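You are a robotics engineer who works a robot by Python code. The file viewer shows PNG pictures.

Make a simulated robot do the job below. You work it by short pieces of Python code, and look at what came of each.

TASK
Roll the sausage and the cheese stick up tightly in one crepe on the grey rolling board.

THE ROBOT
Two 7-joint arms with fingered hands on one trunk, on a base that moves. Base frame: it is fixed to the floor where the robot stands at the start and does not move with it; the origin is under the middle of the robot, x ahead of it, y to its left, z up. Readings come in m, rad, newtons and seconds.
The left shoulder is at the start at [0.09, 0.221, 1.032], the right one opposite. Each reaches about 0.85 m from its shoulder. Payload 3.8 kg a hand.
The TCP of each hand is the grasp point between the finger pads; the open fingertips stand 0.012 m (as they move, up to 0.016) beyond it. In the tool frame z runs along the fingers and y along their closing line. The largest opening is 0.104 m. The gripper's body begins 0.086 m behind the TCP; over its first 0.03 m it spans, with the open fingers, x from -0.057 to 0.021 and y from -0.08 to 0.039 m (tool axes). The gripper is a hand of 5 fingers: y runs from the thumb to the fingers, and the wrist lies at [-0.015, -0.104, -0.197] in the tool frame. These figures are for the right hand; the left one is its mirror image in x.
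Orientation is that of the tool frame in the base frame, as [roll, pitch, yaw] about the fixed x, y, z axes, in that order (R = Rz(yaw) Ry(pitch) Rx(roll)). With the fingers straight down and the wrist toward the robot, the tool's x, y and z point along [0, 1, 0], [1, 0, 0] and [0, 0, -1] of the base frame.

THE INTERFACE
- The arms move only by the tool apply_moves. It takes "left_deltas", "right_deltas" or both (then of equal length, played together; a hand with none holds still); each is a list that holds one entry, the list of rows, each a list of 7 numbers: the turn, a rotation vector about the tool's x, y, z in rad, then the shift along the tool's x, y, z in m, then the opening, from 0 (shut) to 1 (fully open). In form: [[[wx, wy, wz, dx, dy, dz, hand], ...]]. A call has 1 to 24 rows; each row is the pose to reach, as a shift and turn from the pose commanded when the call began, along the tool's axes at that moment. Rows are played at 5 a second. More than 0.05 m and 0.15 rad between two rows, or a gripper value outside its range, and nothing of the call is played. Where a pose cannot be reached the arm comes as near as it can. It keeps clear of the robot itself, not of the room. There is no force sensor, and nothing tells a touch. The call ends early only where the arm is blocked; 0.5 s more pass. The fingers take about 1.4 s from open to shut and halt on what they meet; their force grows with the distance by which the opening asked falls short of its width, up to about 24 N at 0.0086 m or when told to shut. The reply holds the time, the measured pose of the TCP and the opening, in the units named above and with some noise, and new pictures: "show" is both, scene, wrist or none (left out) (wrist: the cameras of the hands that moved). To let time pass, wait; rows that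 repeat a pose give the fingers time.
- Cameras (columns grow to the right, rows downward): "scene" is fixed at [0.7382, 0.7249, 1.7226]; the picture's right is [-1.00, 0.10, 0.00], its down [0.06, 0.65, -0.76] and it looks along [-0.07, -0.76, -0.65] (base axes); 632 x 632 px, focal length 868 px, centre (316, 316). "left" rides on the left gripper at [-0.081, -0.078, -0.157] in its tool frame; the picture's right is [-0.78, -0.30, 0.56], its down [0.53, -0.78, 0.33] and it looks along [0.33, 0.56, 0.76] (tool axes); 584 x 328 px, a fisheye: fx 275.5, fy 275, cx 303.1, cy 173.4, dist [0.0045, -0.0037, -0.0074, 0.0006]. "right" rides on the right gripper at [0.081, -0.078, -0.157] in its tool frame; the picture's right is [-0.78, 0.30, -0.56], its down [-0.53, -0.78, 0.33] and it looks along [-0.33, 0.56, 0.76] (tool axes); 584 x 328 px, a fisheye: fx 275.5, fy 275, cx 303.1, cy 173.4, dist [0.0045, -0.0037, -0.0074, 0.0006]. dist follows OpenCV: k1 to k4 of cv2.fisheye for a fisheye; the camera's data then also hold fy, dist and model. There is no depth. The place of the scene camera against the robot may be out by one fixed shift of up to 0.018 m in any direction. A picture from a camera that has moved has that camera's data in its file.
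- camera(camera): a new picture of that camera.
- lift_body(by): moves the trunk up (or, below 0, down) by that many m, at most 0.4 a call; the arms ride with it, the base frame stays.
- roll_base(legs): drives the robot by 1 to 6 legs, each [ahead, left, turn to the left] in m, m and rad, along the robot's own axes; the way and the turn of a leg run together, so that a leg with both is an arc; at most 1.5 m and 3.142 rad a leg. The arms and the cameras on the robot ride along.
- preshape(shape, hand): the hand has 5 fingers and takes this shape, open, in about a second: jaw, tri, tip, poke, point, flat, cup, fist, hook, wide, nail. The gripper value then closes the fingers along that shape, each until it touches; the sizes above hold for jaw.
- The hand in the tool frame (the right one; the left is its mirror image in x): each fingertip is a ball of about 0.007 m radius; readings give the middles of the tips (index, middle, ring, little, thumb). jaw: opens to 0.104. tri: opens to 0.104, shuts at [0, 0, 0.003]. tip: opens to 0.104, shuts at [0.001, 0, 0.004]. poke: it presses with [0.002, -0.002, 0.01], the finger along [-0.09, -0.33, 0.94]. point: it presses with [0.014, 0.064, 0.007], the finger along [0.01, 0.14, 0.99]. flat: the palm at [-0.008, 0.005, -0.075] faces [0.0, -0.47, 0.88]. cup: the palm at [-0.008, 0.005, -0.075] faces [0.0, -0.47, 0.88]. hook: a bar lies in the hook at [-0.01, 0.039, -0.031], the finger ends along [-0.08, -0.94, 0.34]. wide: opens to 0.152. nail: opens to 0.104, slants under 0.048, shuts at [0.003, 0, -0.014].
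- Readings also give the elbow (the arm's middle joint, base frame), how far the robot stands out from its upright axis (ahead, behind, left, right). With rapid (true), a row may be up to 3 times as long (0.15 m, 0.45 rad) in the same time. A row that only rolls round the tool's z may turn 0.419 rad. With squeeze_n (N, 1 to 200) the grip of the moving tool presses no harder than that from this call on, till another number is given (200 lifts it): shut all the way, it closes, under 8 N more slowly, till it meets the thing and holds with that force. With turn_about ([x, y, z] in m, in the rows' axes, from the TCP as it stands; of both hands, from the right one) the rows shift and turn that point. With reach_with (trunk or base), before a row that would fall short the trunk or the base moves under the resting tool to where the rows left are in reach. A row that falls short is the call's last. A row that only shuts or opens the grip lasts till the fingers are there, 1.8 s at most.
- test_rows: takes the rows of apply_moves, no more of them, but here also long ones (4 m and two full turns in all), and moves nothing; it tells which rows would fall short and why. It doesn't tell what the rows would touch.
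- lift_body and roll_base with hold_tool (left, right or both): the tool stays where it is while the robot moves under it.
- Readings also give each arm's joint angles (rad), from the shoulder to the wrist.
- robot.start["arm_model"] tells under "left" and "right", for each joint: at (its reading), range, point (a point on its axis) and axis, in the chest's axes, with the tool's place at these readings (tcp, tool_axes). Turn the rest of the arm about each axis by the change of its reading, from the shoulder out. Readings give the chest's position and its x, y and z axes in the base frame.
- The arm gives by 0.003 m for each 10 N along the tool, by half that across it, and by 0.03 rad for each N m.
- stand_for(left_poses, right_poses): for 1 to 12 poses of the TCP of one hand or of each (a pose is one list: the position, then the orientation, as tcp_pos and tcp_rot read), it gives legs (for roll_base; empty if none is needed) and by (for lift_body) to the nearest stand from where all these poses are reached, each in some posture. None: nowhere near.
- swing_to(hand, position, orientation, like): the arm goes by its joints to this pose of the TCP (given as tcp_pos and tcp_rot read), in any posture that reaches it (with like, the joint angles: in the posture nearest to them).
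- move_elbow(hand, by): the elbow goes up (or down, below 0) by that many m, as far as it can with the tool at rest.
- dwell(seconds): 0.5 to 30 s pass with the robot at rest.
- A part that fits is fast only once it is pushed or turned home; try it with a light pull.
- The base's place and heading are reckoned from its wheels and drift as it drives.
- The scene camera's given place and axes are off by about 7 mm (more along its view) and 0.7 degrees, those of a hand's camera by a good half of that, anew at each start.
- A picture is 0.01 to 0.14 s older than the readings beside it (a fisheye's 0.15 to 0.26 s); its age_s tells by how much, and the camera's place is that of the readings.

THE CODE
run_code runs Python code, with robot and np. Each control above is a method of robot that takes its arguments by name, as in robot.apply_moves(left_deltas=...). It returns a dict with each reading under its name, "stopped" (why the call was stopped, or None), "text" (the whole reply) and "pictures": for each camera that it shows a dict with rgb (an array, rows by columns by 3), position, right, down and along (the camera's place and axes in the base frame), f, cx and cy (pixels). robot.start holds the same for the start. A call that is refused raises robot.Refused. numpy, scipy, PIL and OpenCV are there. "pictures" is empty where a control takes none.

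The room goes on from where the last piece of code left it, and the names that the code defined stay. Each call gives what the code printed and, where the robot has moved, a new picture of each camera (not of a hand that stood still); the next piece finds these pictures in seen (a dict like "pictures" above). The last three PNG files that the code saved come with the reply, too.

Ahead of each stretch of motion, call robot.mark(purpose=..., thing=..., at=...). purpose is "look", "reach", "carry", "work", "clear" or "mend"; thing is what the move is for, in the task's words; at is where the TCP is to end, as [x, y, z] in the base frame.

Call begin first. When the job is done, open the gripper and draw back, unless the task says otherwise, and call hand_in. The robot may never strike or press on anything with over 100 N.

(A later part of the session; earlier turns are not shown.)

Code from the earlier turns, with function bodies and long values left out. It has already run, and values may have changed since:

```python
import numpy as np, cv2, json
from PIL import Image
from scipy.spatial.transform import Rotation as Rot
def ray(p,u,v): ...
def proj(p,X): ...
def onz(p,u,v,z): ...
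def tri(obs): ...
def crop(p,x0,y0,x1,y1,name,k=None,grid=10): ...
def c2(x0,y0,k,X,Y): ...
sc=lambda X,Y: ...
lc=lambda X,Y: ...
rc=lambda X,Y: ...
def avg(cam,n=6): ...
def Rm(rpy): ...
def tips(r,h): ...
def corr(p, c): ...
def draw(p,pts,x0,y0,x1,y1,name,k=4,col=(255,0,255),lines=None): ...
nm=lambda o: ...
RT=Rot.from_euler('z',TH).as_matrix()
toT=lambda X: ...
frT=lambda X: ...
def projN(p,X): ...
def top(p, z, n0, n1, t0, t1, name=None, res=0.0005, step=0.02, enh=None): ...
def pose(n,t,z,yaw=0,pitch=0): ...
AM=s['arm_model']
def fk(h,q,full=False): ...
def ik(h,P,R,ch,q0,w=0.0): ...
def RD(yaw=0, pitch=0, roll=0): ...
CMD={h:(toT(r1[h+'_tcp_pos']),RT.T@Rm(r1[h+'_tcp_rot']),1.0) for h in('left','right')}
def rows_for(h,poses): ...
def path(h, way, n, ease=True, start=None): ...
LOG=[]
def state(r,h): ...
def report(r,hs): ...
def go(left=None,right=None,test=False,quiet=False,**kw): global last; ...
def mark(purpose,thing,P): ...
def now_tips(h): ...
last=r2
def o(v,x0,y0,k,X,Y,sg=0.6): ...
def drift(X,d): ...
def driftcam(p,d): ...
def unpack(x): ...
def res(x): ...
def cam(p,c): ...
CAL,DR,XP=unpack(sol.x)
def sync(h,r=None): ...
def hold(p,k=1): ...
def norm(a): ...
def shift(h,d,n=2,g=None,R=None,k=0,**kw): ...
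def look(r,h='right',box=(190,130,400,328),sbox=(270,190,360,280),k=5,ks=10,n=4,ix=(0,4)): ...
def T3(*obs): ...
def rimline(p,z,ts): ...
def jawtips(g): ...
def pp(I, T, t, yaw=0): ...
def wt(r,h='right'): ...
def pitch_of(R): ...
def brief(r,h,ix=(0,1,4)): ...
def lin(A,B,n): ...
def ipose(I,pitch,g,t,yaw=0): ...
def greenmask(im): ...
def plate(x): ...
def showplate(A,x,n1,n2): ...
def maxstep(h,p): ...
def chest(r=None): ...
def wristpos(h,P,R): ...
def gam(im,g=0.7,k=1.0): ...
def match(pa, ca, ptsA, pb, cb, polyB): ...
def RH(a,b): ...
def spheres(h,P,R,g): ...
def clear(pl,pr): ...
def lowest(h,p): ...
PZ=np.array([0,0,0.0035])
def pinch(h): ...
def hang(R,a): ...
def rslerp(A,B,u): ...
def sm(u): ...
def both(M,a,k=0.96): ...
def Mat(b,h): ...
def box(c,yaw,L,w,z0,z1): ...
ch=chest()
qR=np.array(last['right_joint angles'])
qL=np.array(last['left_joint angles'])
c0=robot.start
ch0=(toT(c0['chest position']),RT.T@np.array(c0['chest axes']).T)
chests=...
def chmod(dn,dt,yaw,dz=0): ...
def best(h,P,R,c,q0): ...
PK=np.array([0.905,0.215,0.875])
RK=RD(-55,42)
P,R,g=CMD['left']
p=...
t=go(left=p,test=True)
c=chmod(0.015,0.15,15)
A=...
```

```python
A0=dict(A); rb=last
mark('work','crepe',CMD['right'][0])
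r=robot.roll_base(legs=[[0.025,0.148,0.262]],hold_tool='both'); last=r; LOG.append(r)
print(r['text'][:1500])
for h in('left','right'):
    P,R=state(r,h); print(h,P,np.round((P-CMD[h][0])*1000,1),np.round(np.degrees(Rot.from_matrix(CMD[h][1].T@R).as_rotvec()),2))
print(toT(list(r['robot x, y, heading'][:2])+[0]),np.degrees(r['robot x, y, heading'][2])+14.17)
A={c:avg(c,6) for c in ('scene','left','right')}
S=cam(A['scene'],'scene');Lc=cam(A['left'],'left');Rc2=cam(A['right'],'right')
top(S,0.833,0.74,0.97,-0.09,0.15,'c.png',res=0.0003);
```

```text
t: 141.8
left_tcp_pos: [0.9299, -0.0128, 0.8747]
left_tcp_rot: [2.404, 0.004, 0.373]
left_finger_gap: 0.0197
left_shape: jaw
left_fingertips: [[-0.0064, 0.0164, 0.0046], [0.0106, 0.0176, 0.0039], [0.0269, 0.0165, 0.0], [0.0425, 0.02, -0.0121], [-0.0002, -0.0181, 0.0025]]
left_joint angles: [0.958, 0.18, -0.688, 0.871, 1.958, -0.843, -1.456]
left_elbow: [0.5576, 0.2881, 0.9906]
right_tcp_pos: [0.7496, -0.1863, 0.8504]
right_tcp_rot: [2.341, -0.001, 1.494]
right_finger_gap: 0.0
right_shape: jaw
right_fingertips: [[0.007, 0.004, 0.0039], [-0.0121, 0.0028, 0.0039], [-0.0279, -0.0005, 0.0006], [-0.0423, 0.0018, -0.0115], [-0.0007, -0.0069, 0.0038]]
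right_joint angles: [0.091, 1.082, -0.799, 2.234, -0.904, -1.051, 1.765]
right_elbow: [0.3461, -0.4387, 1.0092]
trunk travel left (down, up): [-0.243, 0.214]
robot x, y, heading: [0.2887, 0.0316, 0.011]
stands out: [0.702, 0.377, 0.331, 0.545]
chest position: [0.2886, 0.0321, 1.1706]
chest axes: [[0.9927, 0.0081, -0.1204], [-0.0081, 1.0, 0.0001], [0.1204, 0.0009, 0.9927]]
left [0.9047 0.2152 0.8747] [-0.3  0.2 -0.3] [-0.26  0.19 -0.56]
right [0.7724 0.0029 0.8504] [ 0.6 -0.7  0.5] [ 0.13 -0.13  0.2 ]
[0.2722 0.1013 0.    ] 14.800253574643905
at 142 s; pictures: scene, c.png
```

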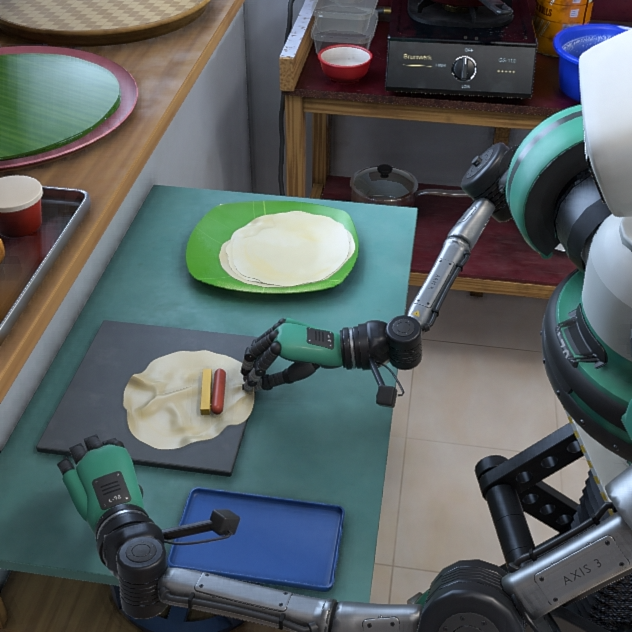

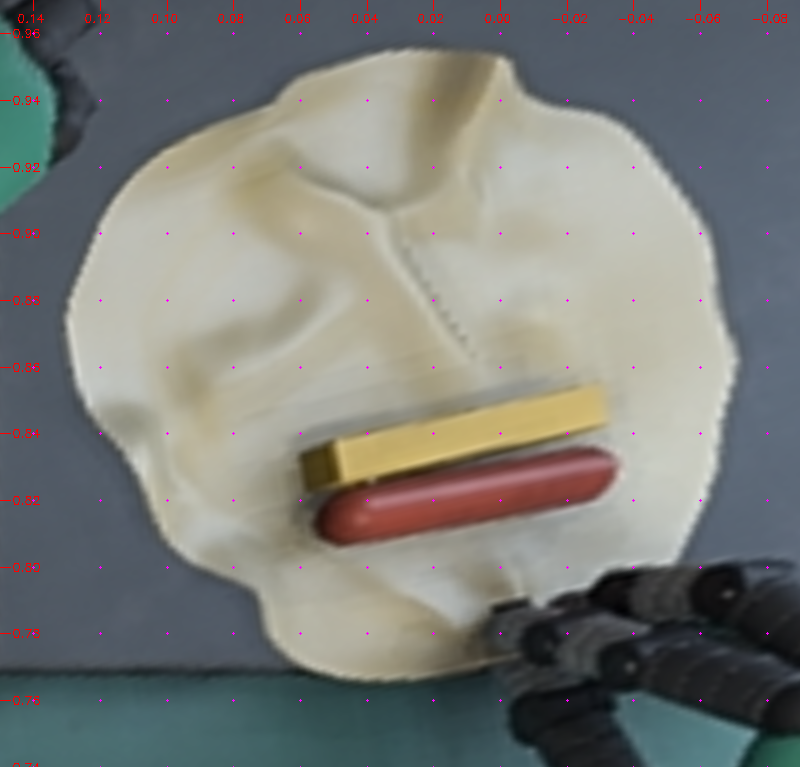

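```python
YW=10.5
def setframe(O,yaw):
    global O_,YW,UU,VV
    O_=np.array([O[0],O[1],0.]);YW=yaw;UU=np.array([np.cos(np.radians(yaw)),np.sin(np.radians(yaw)),0]);VV=np.array([-UU[1],UU[0],0])
setframe((0.8182,0.0183),10.5)
ZB=0.8297
def F(u,v,h): return O_+UU*u/1000+VV*v/1000+np.array([0,0,ZB+h/1000])
def iF(X): d=np.array(X)-O_; return np.round(np.array([d@UU,d@VV,d[2]-ZB])*1000,1)
def pinchpose(u,v,h,pit,g=0): R=RD(YW,pit); return (F(u,v,h)-R@PZ,R,g)
def thumbpose(u,v,h,pit,g): R=RD(YW,pit); a,b=jawtips(g); return (F(u,v,h)-R@np.array([0,b[0],b[1]]),R,g)
def fingpose(u,v,h,pit,g): R=RD(YW,pit); a,b=jawtips(g); return (F(u,v,h)-R@np.array([0,a[0],a[1]]),R,g)
def tf(T,I,v):
    T=np.array(T,float);I=np.array(I,float);D=np.linalg.norm(I-T)/1000; g=float(np.clip((D-0.0145)/0.104,0,1))
    a,b=jawtips(g); pit=np.degrees(np.arctan2((I-T)[1],(I-T)[0])+np.arctan2((a-b)[1],(a-b)[0]))
    return fingpose(I[0],v,I[1],pit,g)
def where(p):
    P,R,g=p;a,b=jawtips(g); return iF(P+R@np.array([0,b[0],b[1]])),iF(P+R@np.array([0,a[0],a[1]])),round(pitch_of(R),1),round(g,3)
def tipsF(r=None,h='right'): return [list(map(float,iF(x))) for x in wt(r or last,h)]
print(PZ,iF(pinch('right')),tipsF())
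def virt(p,target,name=None,fov=0.12,px=800,up=np.array([0,0,1.]),pts=(),lines=(),enh=None):
    # upright pinhole view of a picture, centred on target (table frame), fov = width in m at the target
    C=np.array(p['position']);Tg=frT(target);w=Tg-C;d=np.linalg.norm(w);w/=d
    rr=np.cross(w,up);rr/=np.linalg.norm(rr);dn=np.cross(w,rr)
    H=int(px*0.62);xs=(np.arange(px)-px/2)*fov/px;ys=(np.arange(H)-H/2)*fov/px
    X,Y=np.meshgrid(xs,ys);Pw=Tg+X[...,None]*rr+Y[...,None]*dn
    u,v=projN(p,Pw);a=cv2.remap(np.ascontiguousarray(p['rgb']),u.astype(np.float32),v.astype(np.float32),cv2.INTER_CUBIC)
    if enh: a=np.clip((a.astype(float)-enh[0])*enh[1],0,255).astype(np.uint8)
    def f(Q):
        q=frT(Q)-C; q=q*d/(q@w); return (int(round(q@rr*px/fov+px/2)),int(round(q@dn*px/fov+H/2)))
    for Q in pts: cv2.circle(a,f(Q),3,(255,0,255),-1)
    for ln in lines:
        for a_,b_ in zip(ln[:-1],ln[1:]): cv2.line(a,f(a_),f(b_),(0,255,255),1)
    if name: Image.fromarray(a).save(name)
    return a,(C,w,rr,dn,d,fov,px,H)
VW={}
def vray(c,x,y):
    C,w,rr,dn,d,fov,px,H=VW[c]; q=w*d+rr*(x-px/2)*fov/px+dn*(y-H/2)*fov/px; return C,q/np.linalg.norm(q)
def vtri(*obs):
    A_=np.zeros((3,3));b=np.zeros(3);L=[vray(*o) for o in obs]
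    for o,d in L: M=np.eye(3)-np.outer(d,d);A_+=M;b+=M@o
    X=np.linalg.solve(A_,b); return iF(toT(X)),[round(float(np.linalg.norm(np.cross(X-o,d)))*1000,1) for o,d in L]
def vz(c,x,y,h):
    o,d=vray(c,x,y); return iF(toT(o+d*(ZB+h/1000-o[2])/d[2]))
def views(u=15,v=10,h=12,fov=0.2,n=5,lines=(),px=1100,shoot=True,dots=True):
    global A,S,Lc,Rc2
    if shoot:
        A={c:avg(c,n) for c in ('scene','left','right')}
        S=cam(A['scene'],'scene');Lc=cam(A['left'],'left');Rc2=cam(A['right'],'right')
    pts=list(wt(last,'right')) if dots else []
    for c,p,nm,f_ in(('s',S,'a.png',fov*1.2),('l',Lc,'b.png',fov),('r',Rc2,'c.png',fov*1.1)):
        _,VW[c]=virt(p,F(u,v,h),nm,fov=f_,px=px,pts=pts,lines=lines)
hS=11.8
def invol(th,L=50,R=10.25): t=np.radians(th); l=L-R*t; return (-R*np.sin(t)-l*np.cos(t),hS-R*np.cos(t)+l*np.sin(t))
way=[]
for th,pit in((45,40),(70,22),(95,0),(120,-22)):
    u,h=invol(th); way.append(pinchpose(u+1,-6,h-0.5,pit))
p=path('right',way,14); print(maxstep('right',p)); t=go(right=p,test=True)
print([where(q) for q in p[-2:]])
if 'every row is in reach' in t['text']:
    mark('work','crepe',way[-1][0])
    r=go(right=hold(p,1)); print(tipsF())
    views()
```

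```text
[0.     0.     0.0035] [-45.8  -6.   17.8] [[-42.2, 0.1, 20.9], [-43.3, -19.0, 20.0], [-48.1, -34.7, 19.9], [-55.4, -49.0, 30.0], [-49.9, -7.5, 13.1]]
(np.float64(0.009824428257889999), 0.11553616736949403)
every row is in reach
right fingertips at the last pose, as now bent (base frame): [[0.808, -0.183, 0.869], [0.806, -0.202, 0.869], [0.804, -0.217, 0.874], [0.809, -0.233, 0.885], [0.798, -0.19, 0.873]]
[(array([-1.9, -6. , 44.4]), array([11.5, -6. , 38.6]), np.float64(-19.7), np.float64(0.0)), (array([-0.6, -6. , 43.9]), array([12.5, -6. , 37.7]), np.float64(-22.0), np.float64(0.0))]
right TCP [0.8287 0.0134 0.8729] err mm [ 1.9 -0.4 -1.2] rot err [ 0.001  0.004 -0.002] gap 0.0 q [0.925, 0.756, -0.745, 1.684, 0.887, -1.634, 0.677] elbow [ 0.59 -0.24  1.02]
   tips [[0.0062, 0.0039, 0.0045], [-0.012, 0.0029, 0.0053], [-0.0279, -0.0005, 0.0006], [-0.0423, 0.0018, -0.0115], [-0.0006, -0.0058, 0.0031]]
t 145.0 stopped None chest [0.2882, 0.0308, 1.1711]
real s 13.5
[[11.4, -0.5, 37.6], [10.1, -18.7, 37.2], [8.7, -34.7, 42.8], [15.4, -49.1, 53.1], [2.9, -7.3, 42.5]]
at 145 s; pictures: scene, right, a.png, b.png, c.png
```

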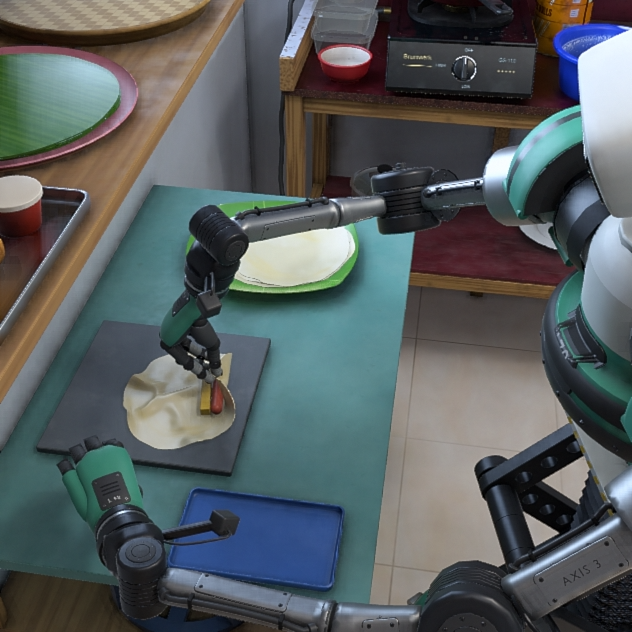

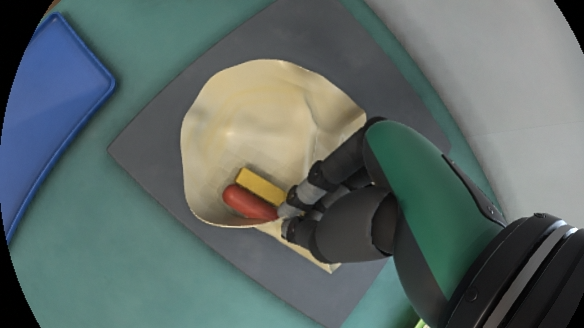

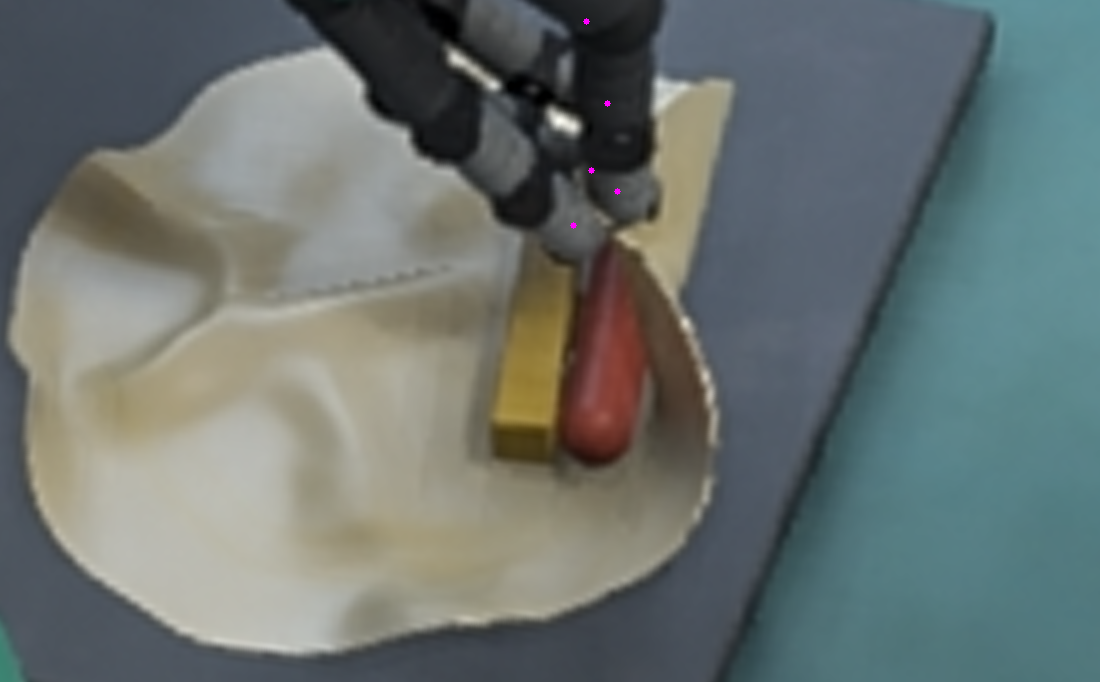

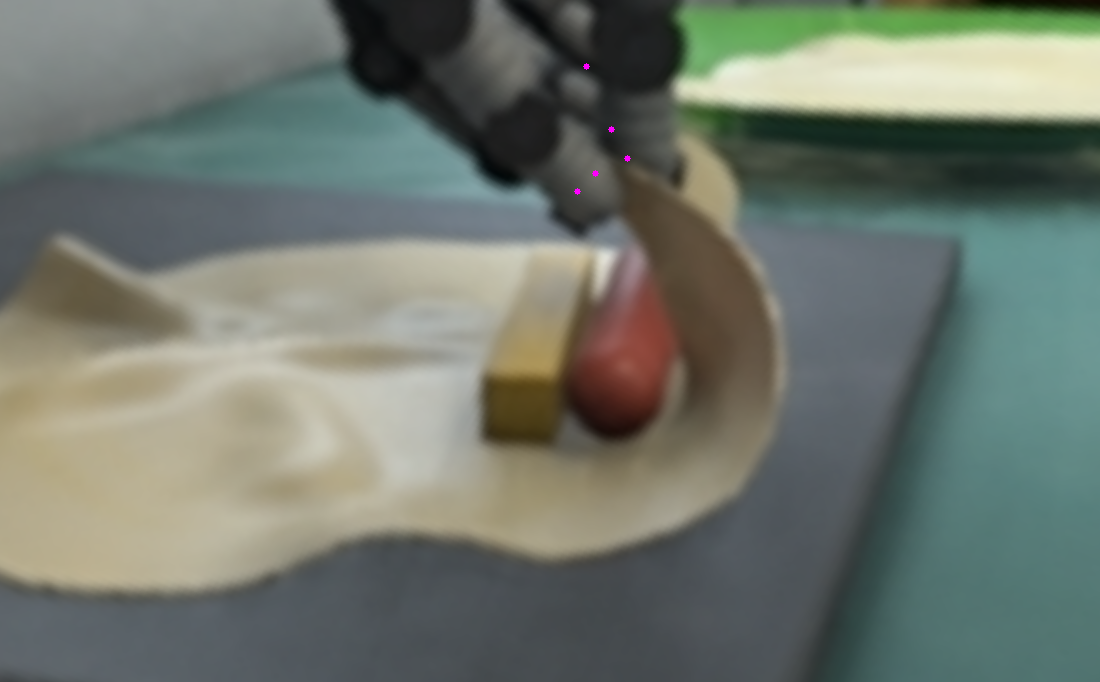

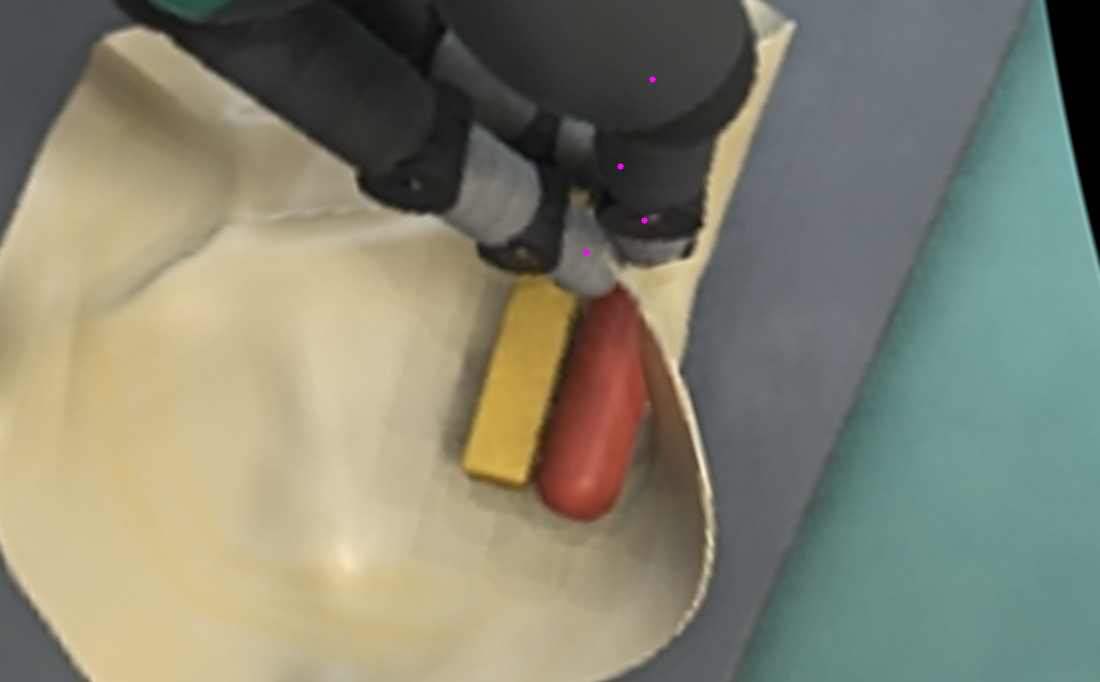

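```python
way=[fingpose(22,-5,31,-25,0),fingpose(34,-4,26.5,-25,0)]
p=path('right',way,6); print(maxstep('right',p))
mark('work','crepe',way[-1][0])
r=go(right=hold(p,1)); print(tipsF())
views()
```

```text
(np.float64(0.005676867103655826), 0.0200792173820332)
right TCP [0.8496 0.02   0.8608] err mm [ 1.6  0.2 -2.3] rot err [-0.002 -0.003 -0.003] gap 0.0 q [0.988, 0.67, -0.775, 1.51, 0.878, -1.634, 0.607] elbow [ 0.6  -0.21  1.03]
   tips [[0.0062, 0.0039, 0.0045], [-0.012, 0.0029, 0.0053], [-0.0279, -0.0005, 0.0006], [-0.0423, 0.0018, -0.0115], [-0.0006, -0.0058, 0.0031]]
t 146.6 stopped None chest [0.288, 0.0307, 1.1711]
real s 6.8
[[32.8, 2.1, 25.4], [31.5, -16.1, 25.1], [30.4, -32.0, 30.8], [37.5, -46.4, 40.9], [24.6, -4.6, 30.7]]
at 147 s; pictures: scene, right, a.png, b.png, c.png
```

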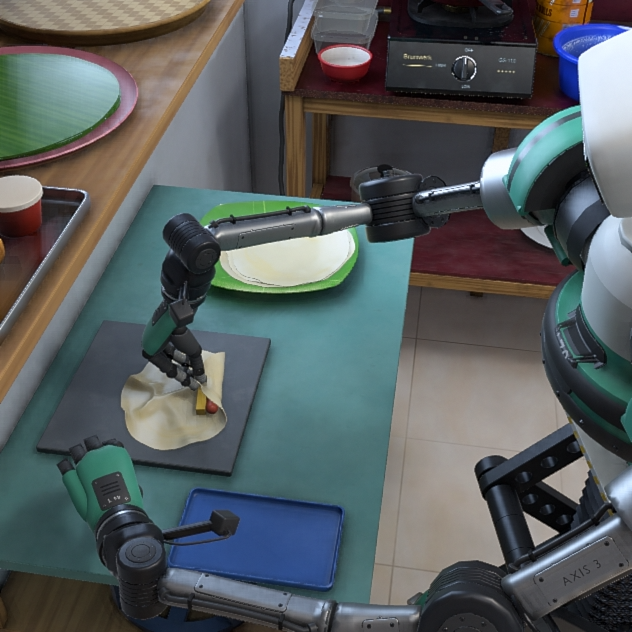

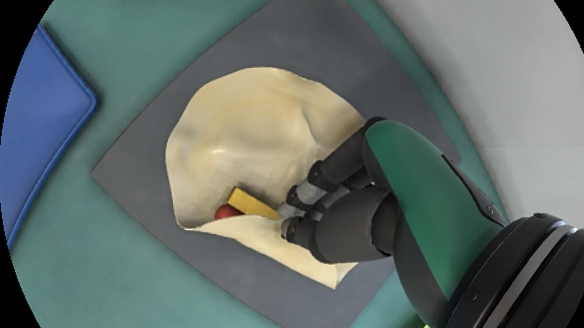

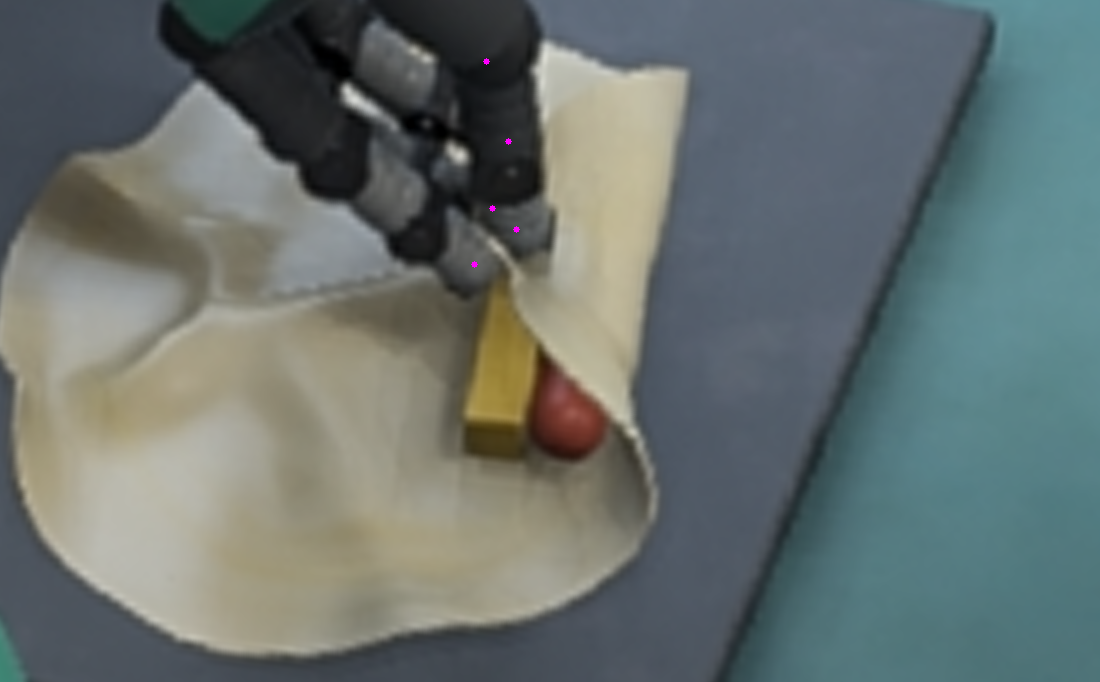

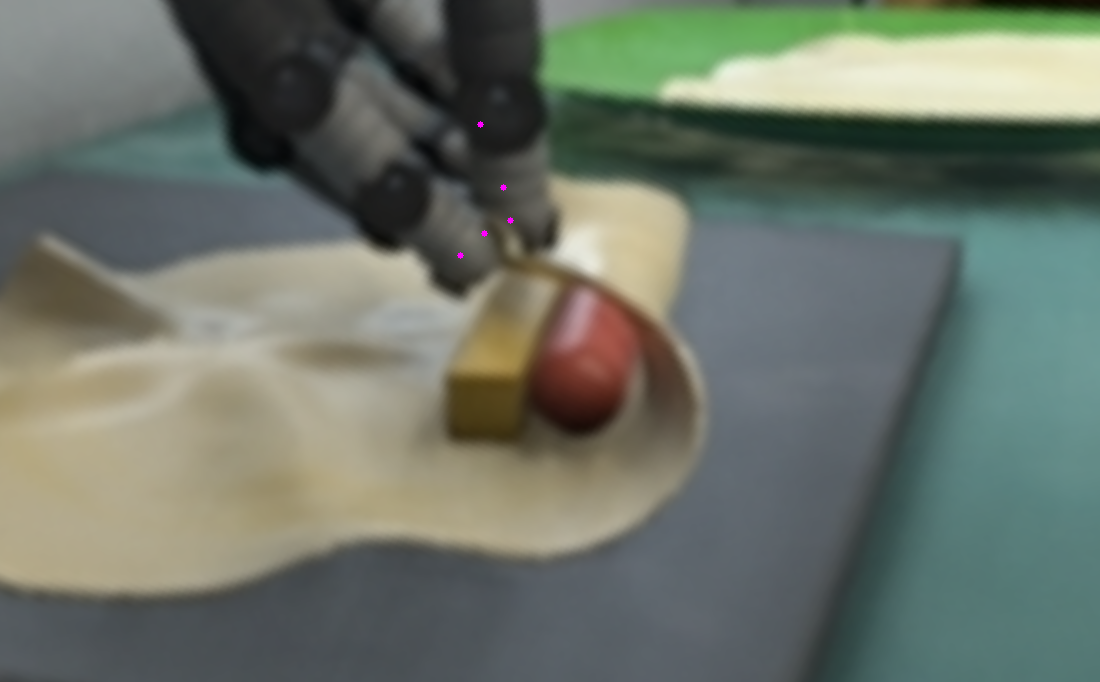

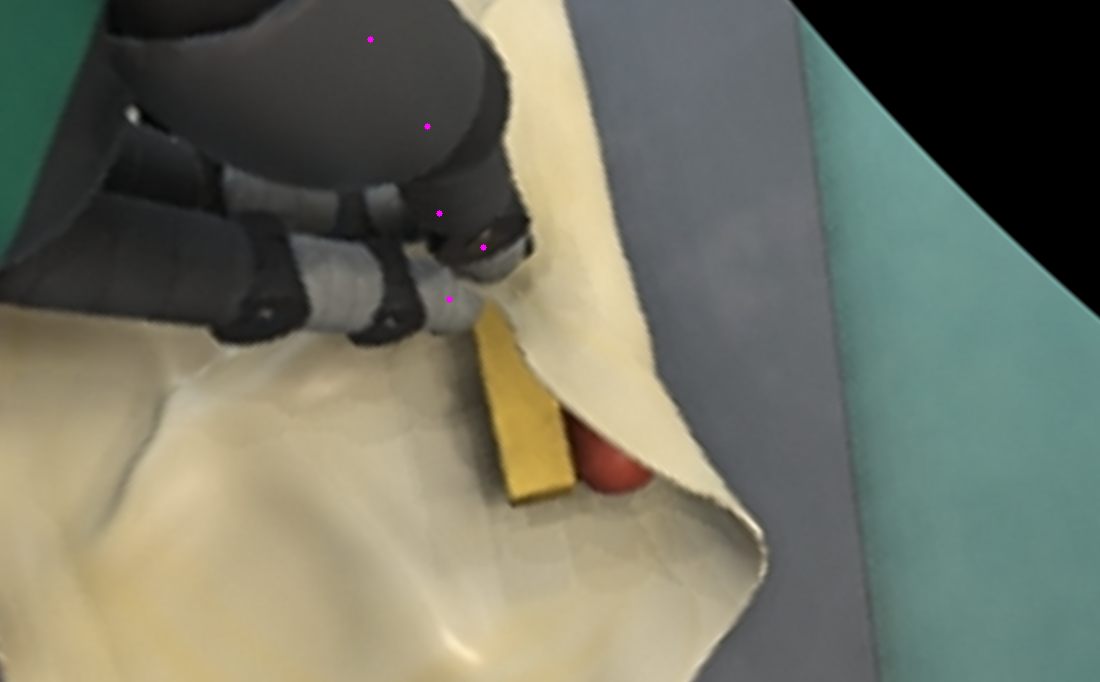

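```python
way=[fingpose(42,-4,26,-25,0),fingpose(50,-4,23,-25,0)]
p=path('right',way,4); print(maxstep('right',p))
mark('work','crepe',way[-1][0])
r=go(right=hold(p,1)); print(tipsF())
views(u=25)
```

```text
(np.float64(0.005208950346507402), 1.9308374777086443e-16)
right TCP [0.8647 0.0213 0.8584] err mm [ 1.  -1.3 -1.2] rot err [-0.002 -0.003 -0.003] gap 0.0 q [1.021, 0.628, -0.785, 1.421, 0.864, -1.613, 0.571] elbow [ 0.61 -0.2   1.03]
   tips [[0.0062, 0.0039, 0.0045], [-0.012, 0.0029, 0.0053], [-0.0279, -0.0005, 0.0006], [-0.0423, 0.0018, -0.0115], [-0.0006, -0.0058, 0.0031]]
t 148.0 stopped None chest [0.288, 0.0308, 1.1711]
real s 8.6
[[47.9, 0.7, 23.0], [46.6, -17.5, 22.7], [45.5, -33.4, 28.4], [52.6, -47.8, 38.5], [39.7, -6.1, 28.3]]
at 148 s; pictures: scene, right, a.png, b.png, c.png
```

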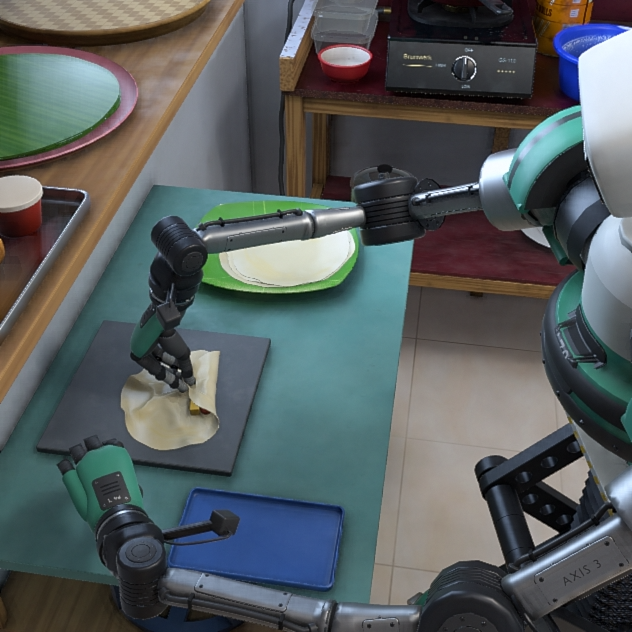

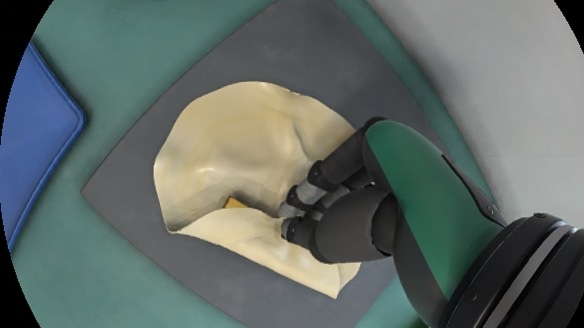

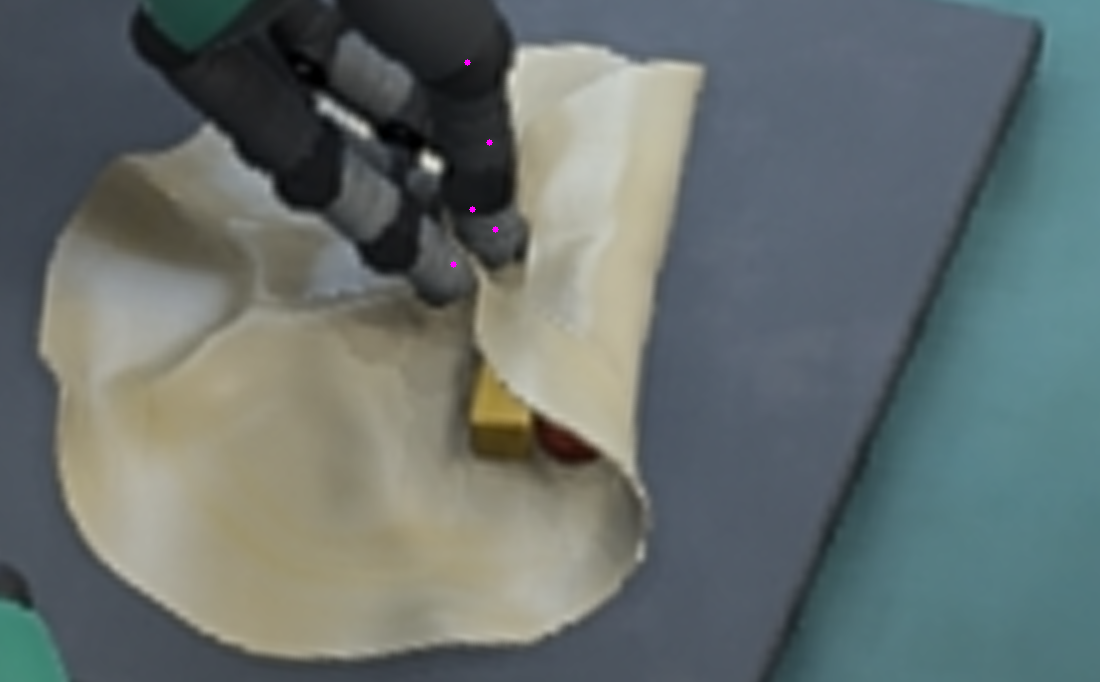

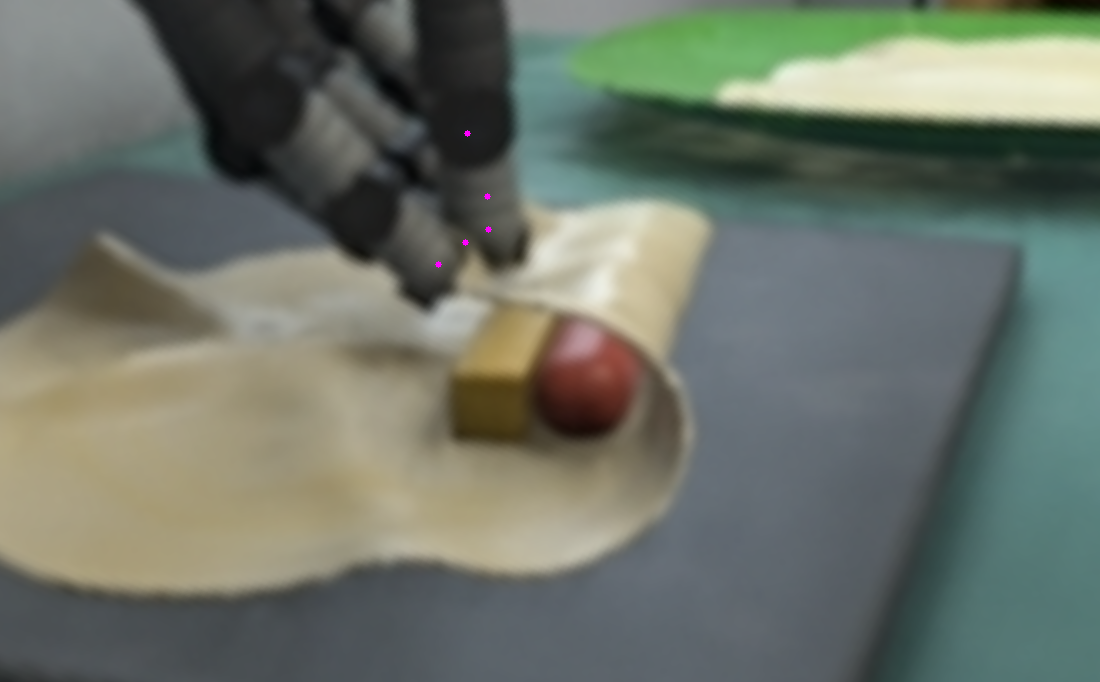

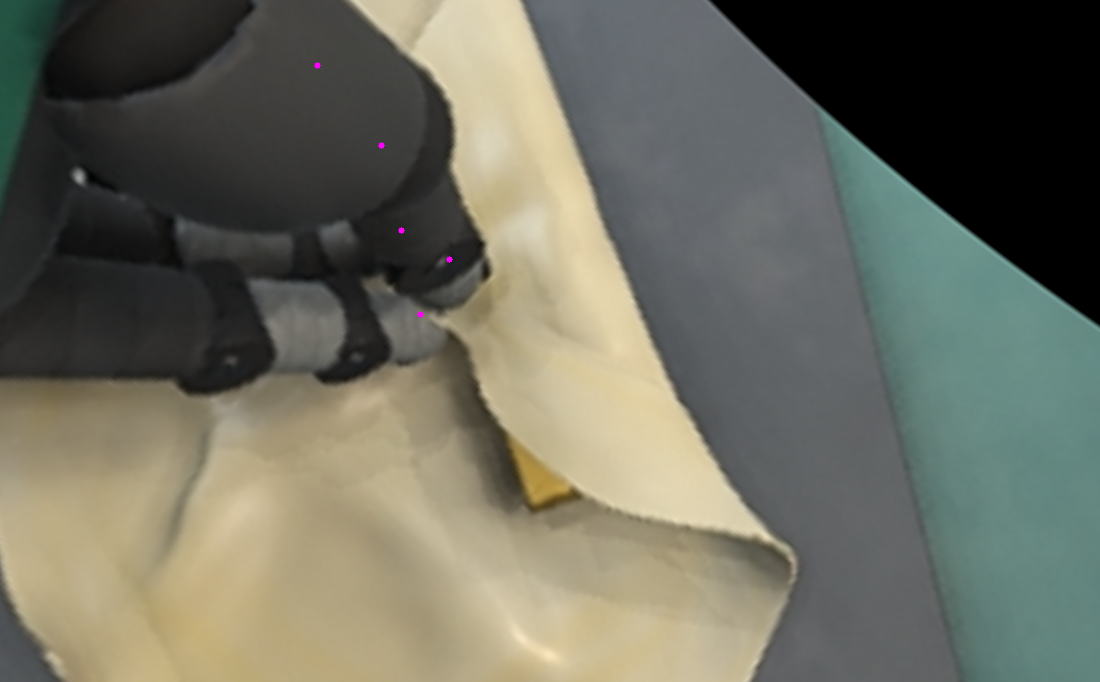

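```python
print('cheese L end top front',vtri(('s',474,421),('l',453,378)))
print('cheese L end top rear',vtri(('s',529,425),('l',529,380)))
print('cheese L end bottom front',vtri(('s',474,452),('l',456,438)))
print('sausage L cap centre',vtri(('s',575,427),('l',583,385)))
def topF(p,h,u0,u1,v0,v1,name=None,res=0.25,step=10,enh=None):
    us=np.arange(u1,u0,-res);vs=np.arange(v1,v0,-res);Uq,Vq=np.meshgrid(us,vs,indexing='ij')
    X=(O_+Uq[...,None]*UU/1000+Vq[...,None]*VV/1000+np.array([0,0,ZB+h/1000]))@RT.T
    u,v=projN(p,X); a=cv2.remap(np.ascontiguousarray(p['rgb']),u.astype(np.float32),v.astype(np.float32),cv2.INTER_CUBIC)
    if enh: a=np.clip((a.astype(float)-enh[0])*enh[1],0,255).astype(np.uint8)
    for uu in np.arange(np.ceil(u0/step)*step,u1,step):
        Y=int(round((u1-uu)/res)); cv2.putText(a,'%d'%uu,(2,Y+4),0,0.4,(255,0,0),1)
        for vv in np.arange(np.ceil(v0/step)*step,v1,step): cv2.circle(a,(int(round((v1-vv)/res)),Y),1,(255,0,255),-1)
    for vv in np.arange(np.ceil(v0/step)*step,v1,step): cv2.putText(a,'%d'%vv,(int(round((v1-vv)/res))-10,12),0,0.38,(255,0,0),1)
    if name: Image.fromarray(a).save(name)
    return a
topF(S,20,-20,160,-125,125,'a.png'); topF(Rc2,20,-20,160,-125,125,'b.png'); topF(S,3,-20,160,-125,125,'c.png');
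```

```text
cheese L end top front (array([36.9, 38.1, 13.7]), [0.3, 0.3])
cheese L end top rear (array([24.6, 37.6, 13.9]), [0.7, 0.7])
cheese L end bottom front (array([37.2, 36.3,  2.3]), [0.4, 0.4])
sausage L cap centre (array([15.3, 36. , 13. ]), [0.3, 0.3])
at 148 s; pictures: a.png, b.png, c.png
```

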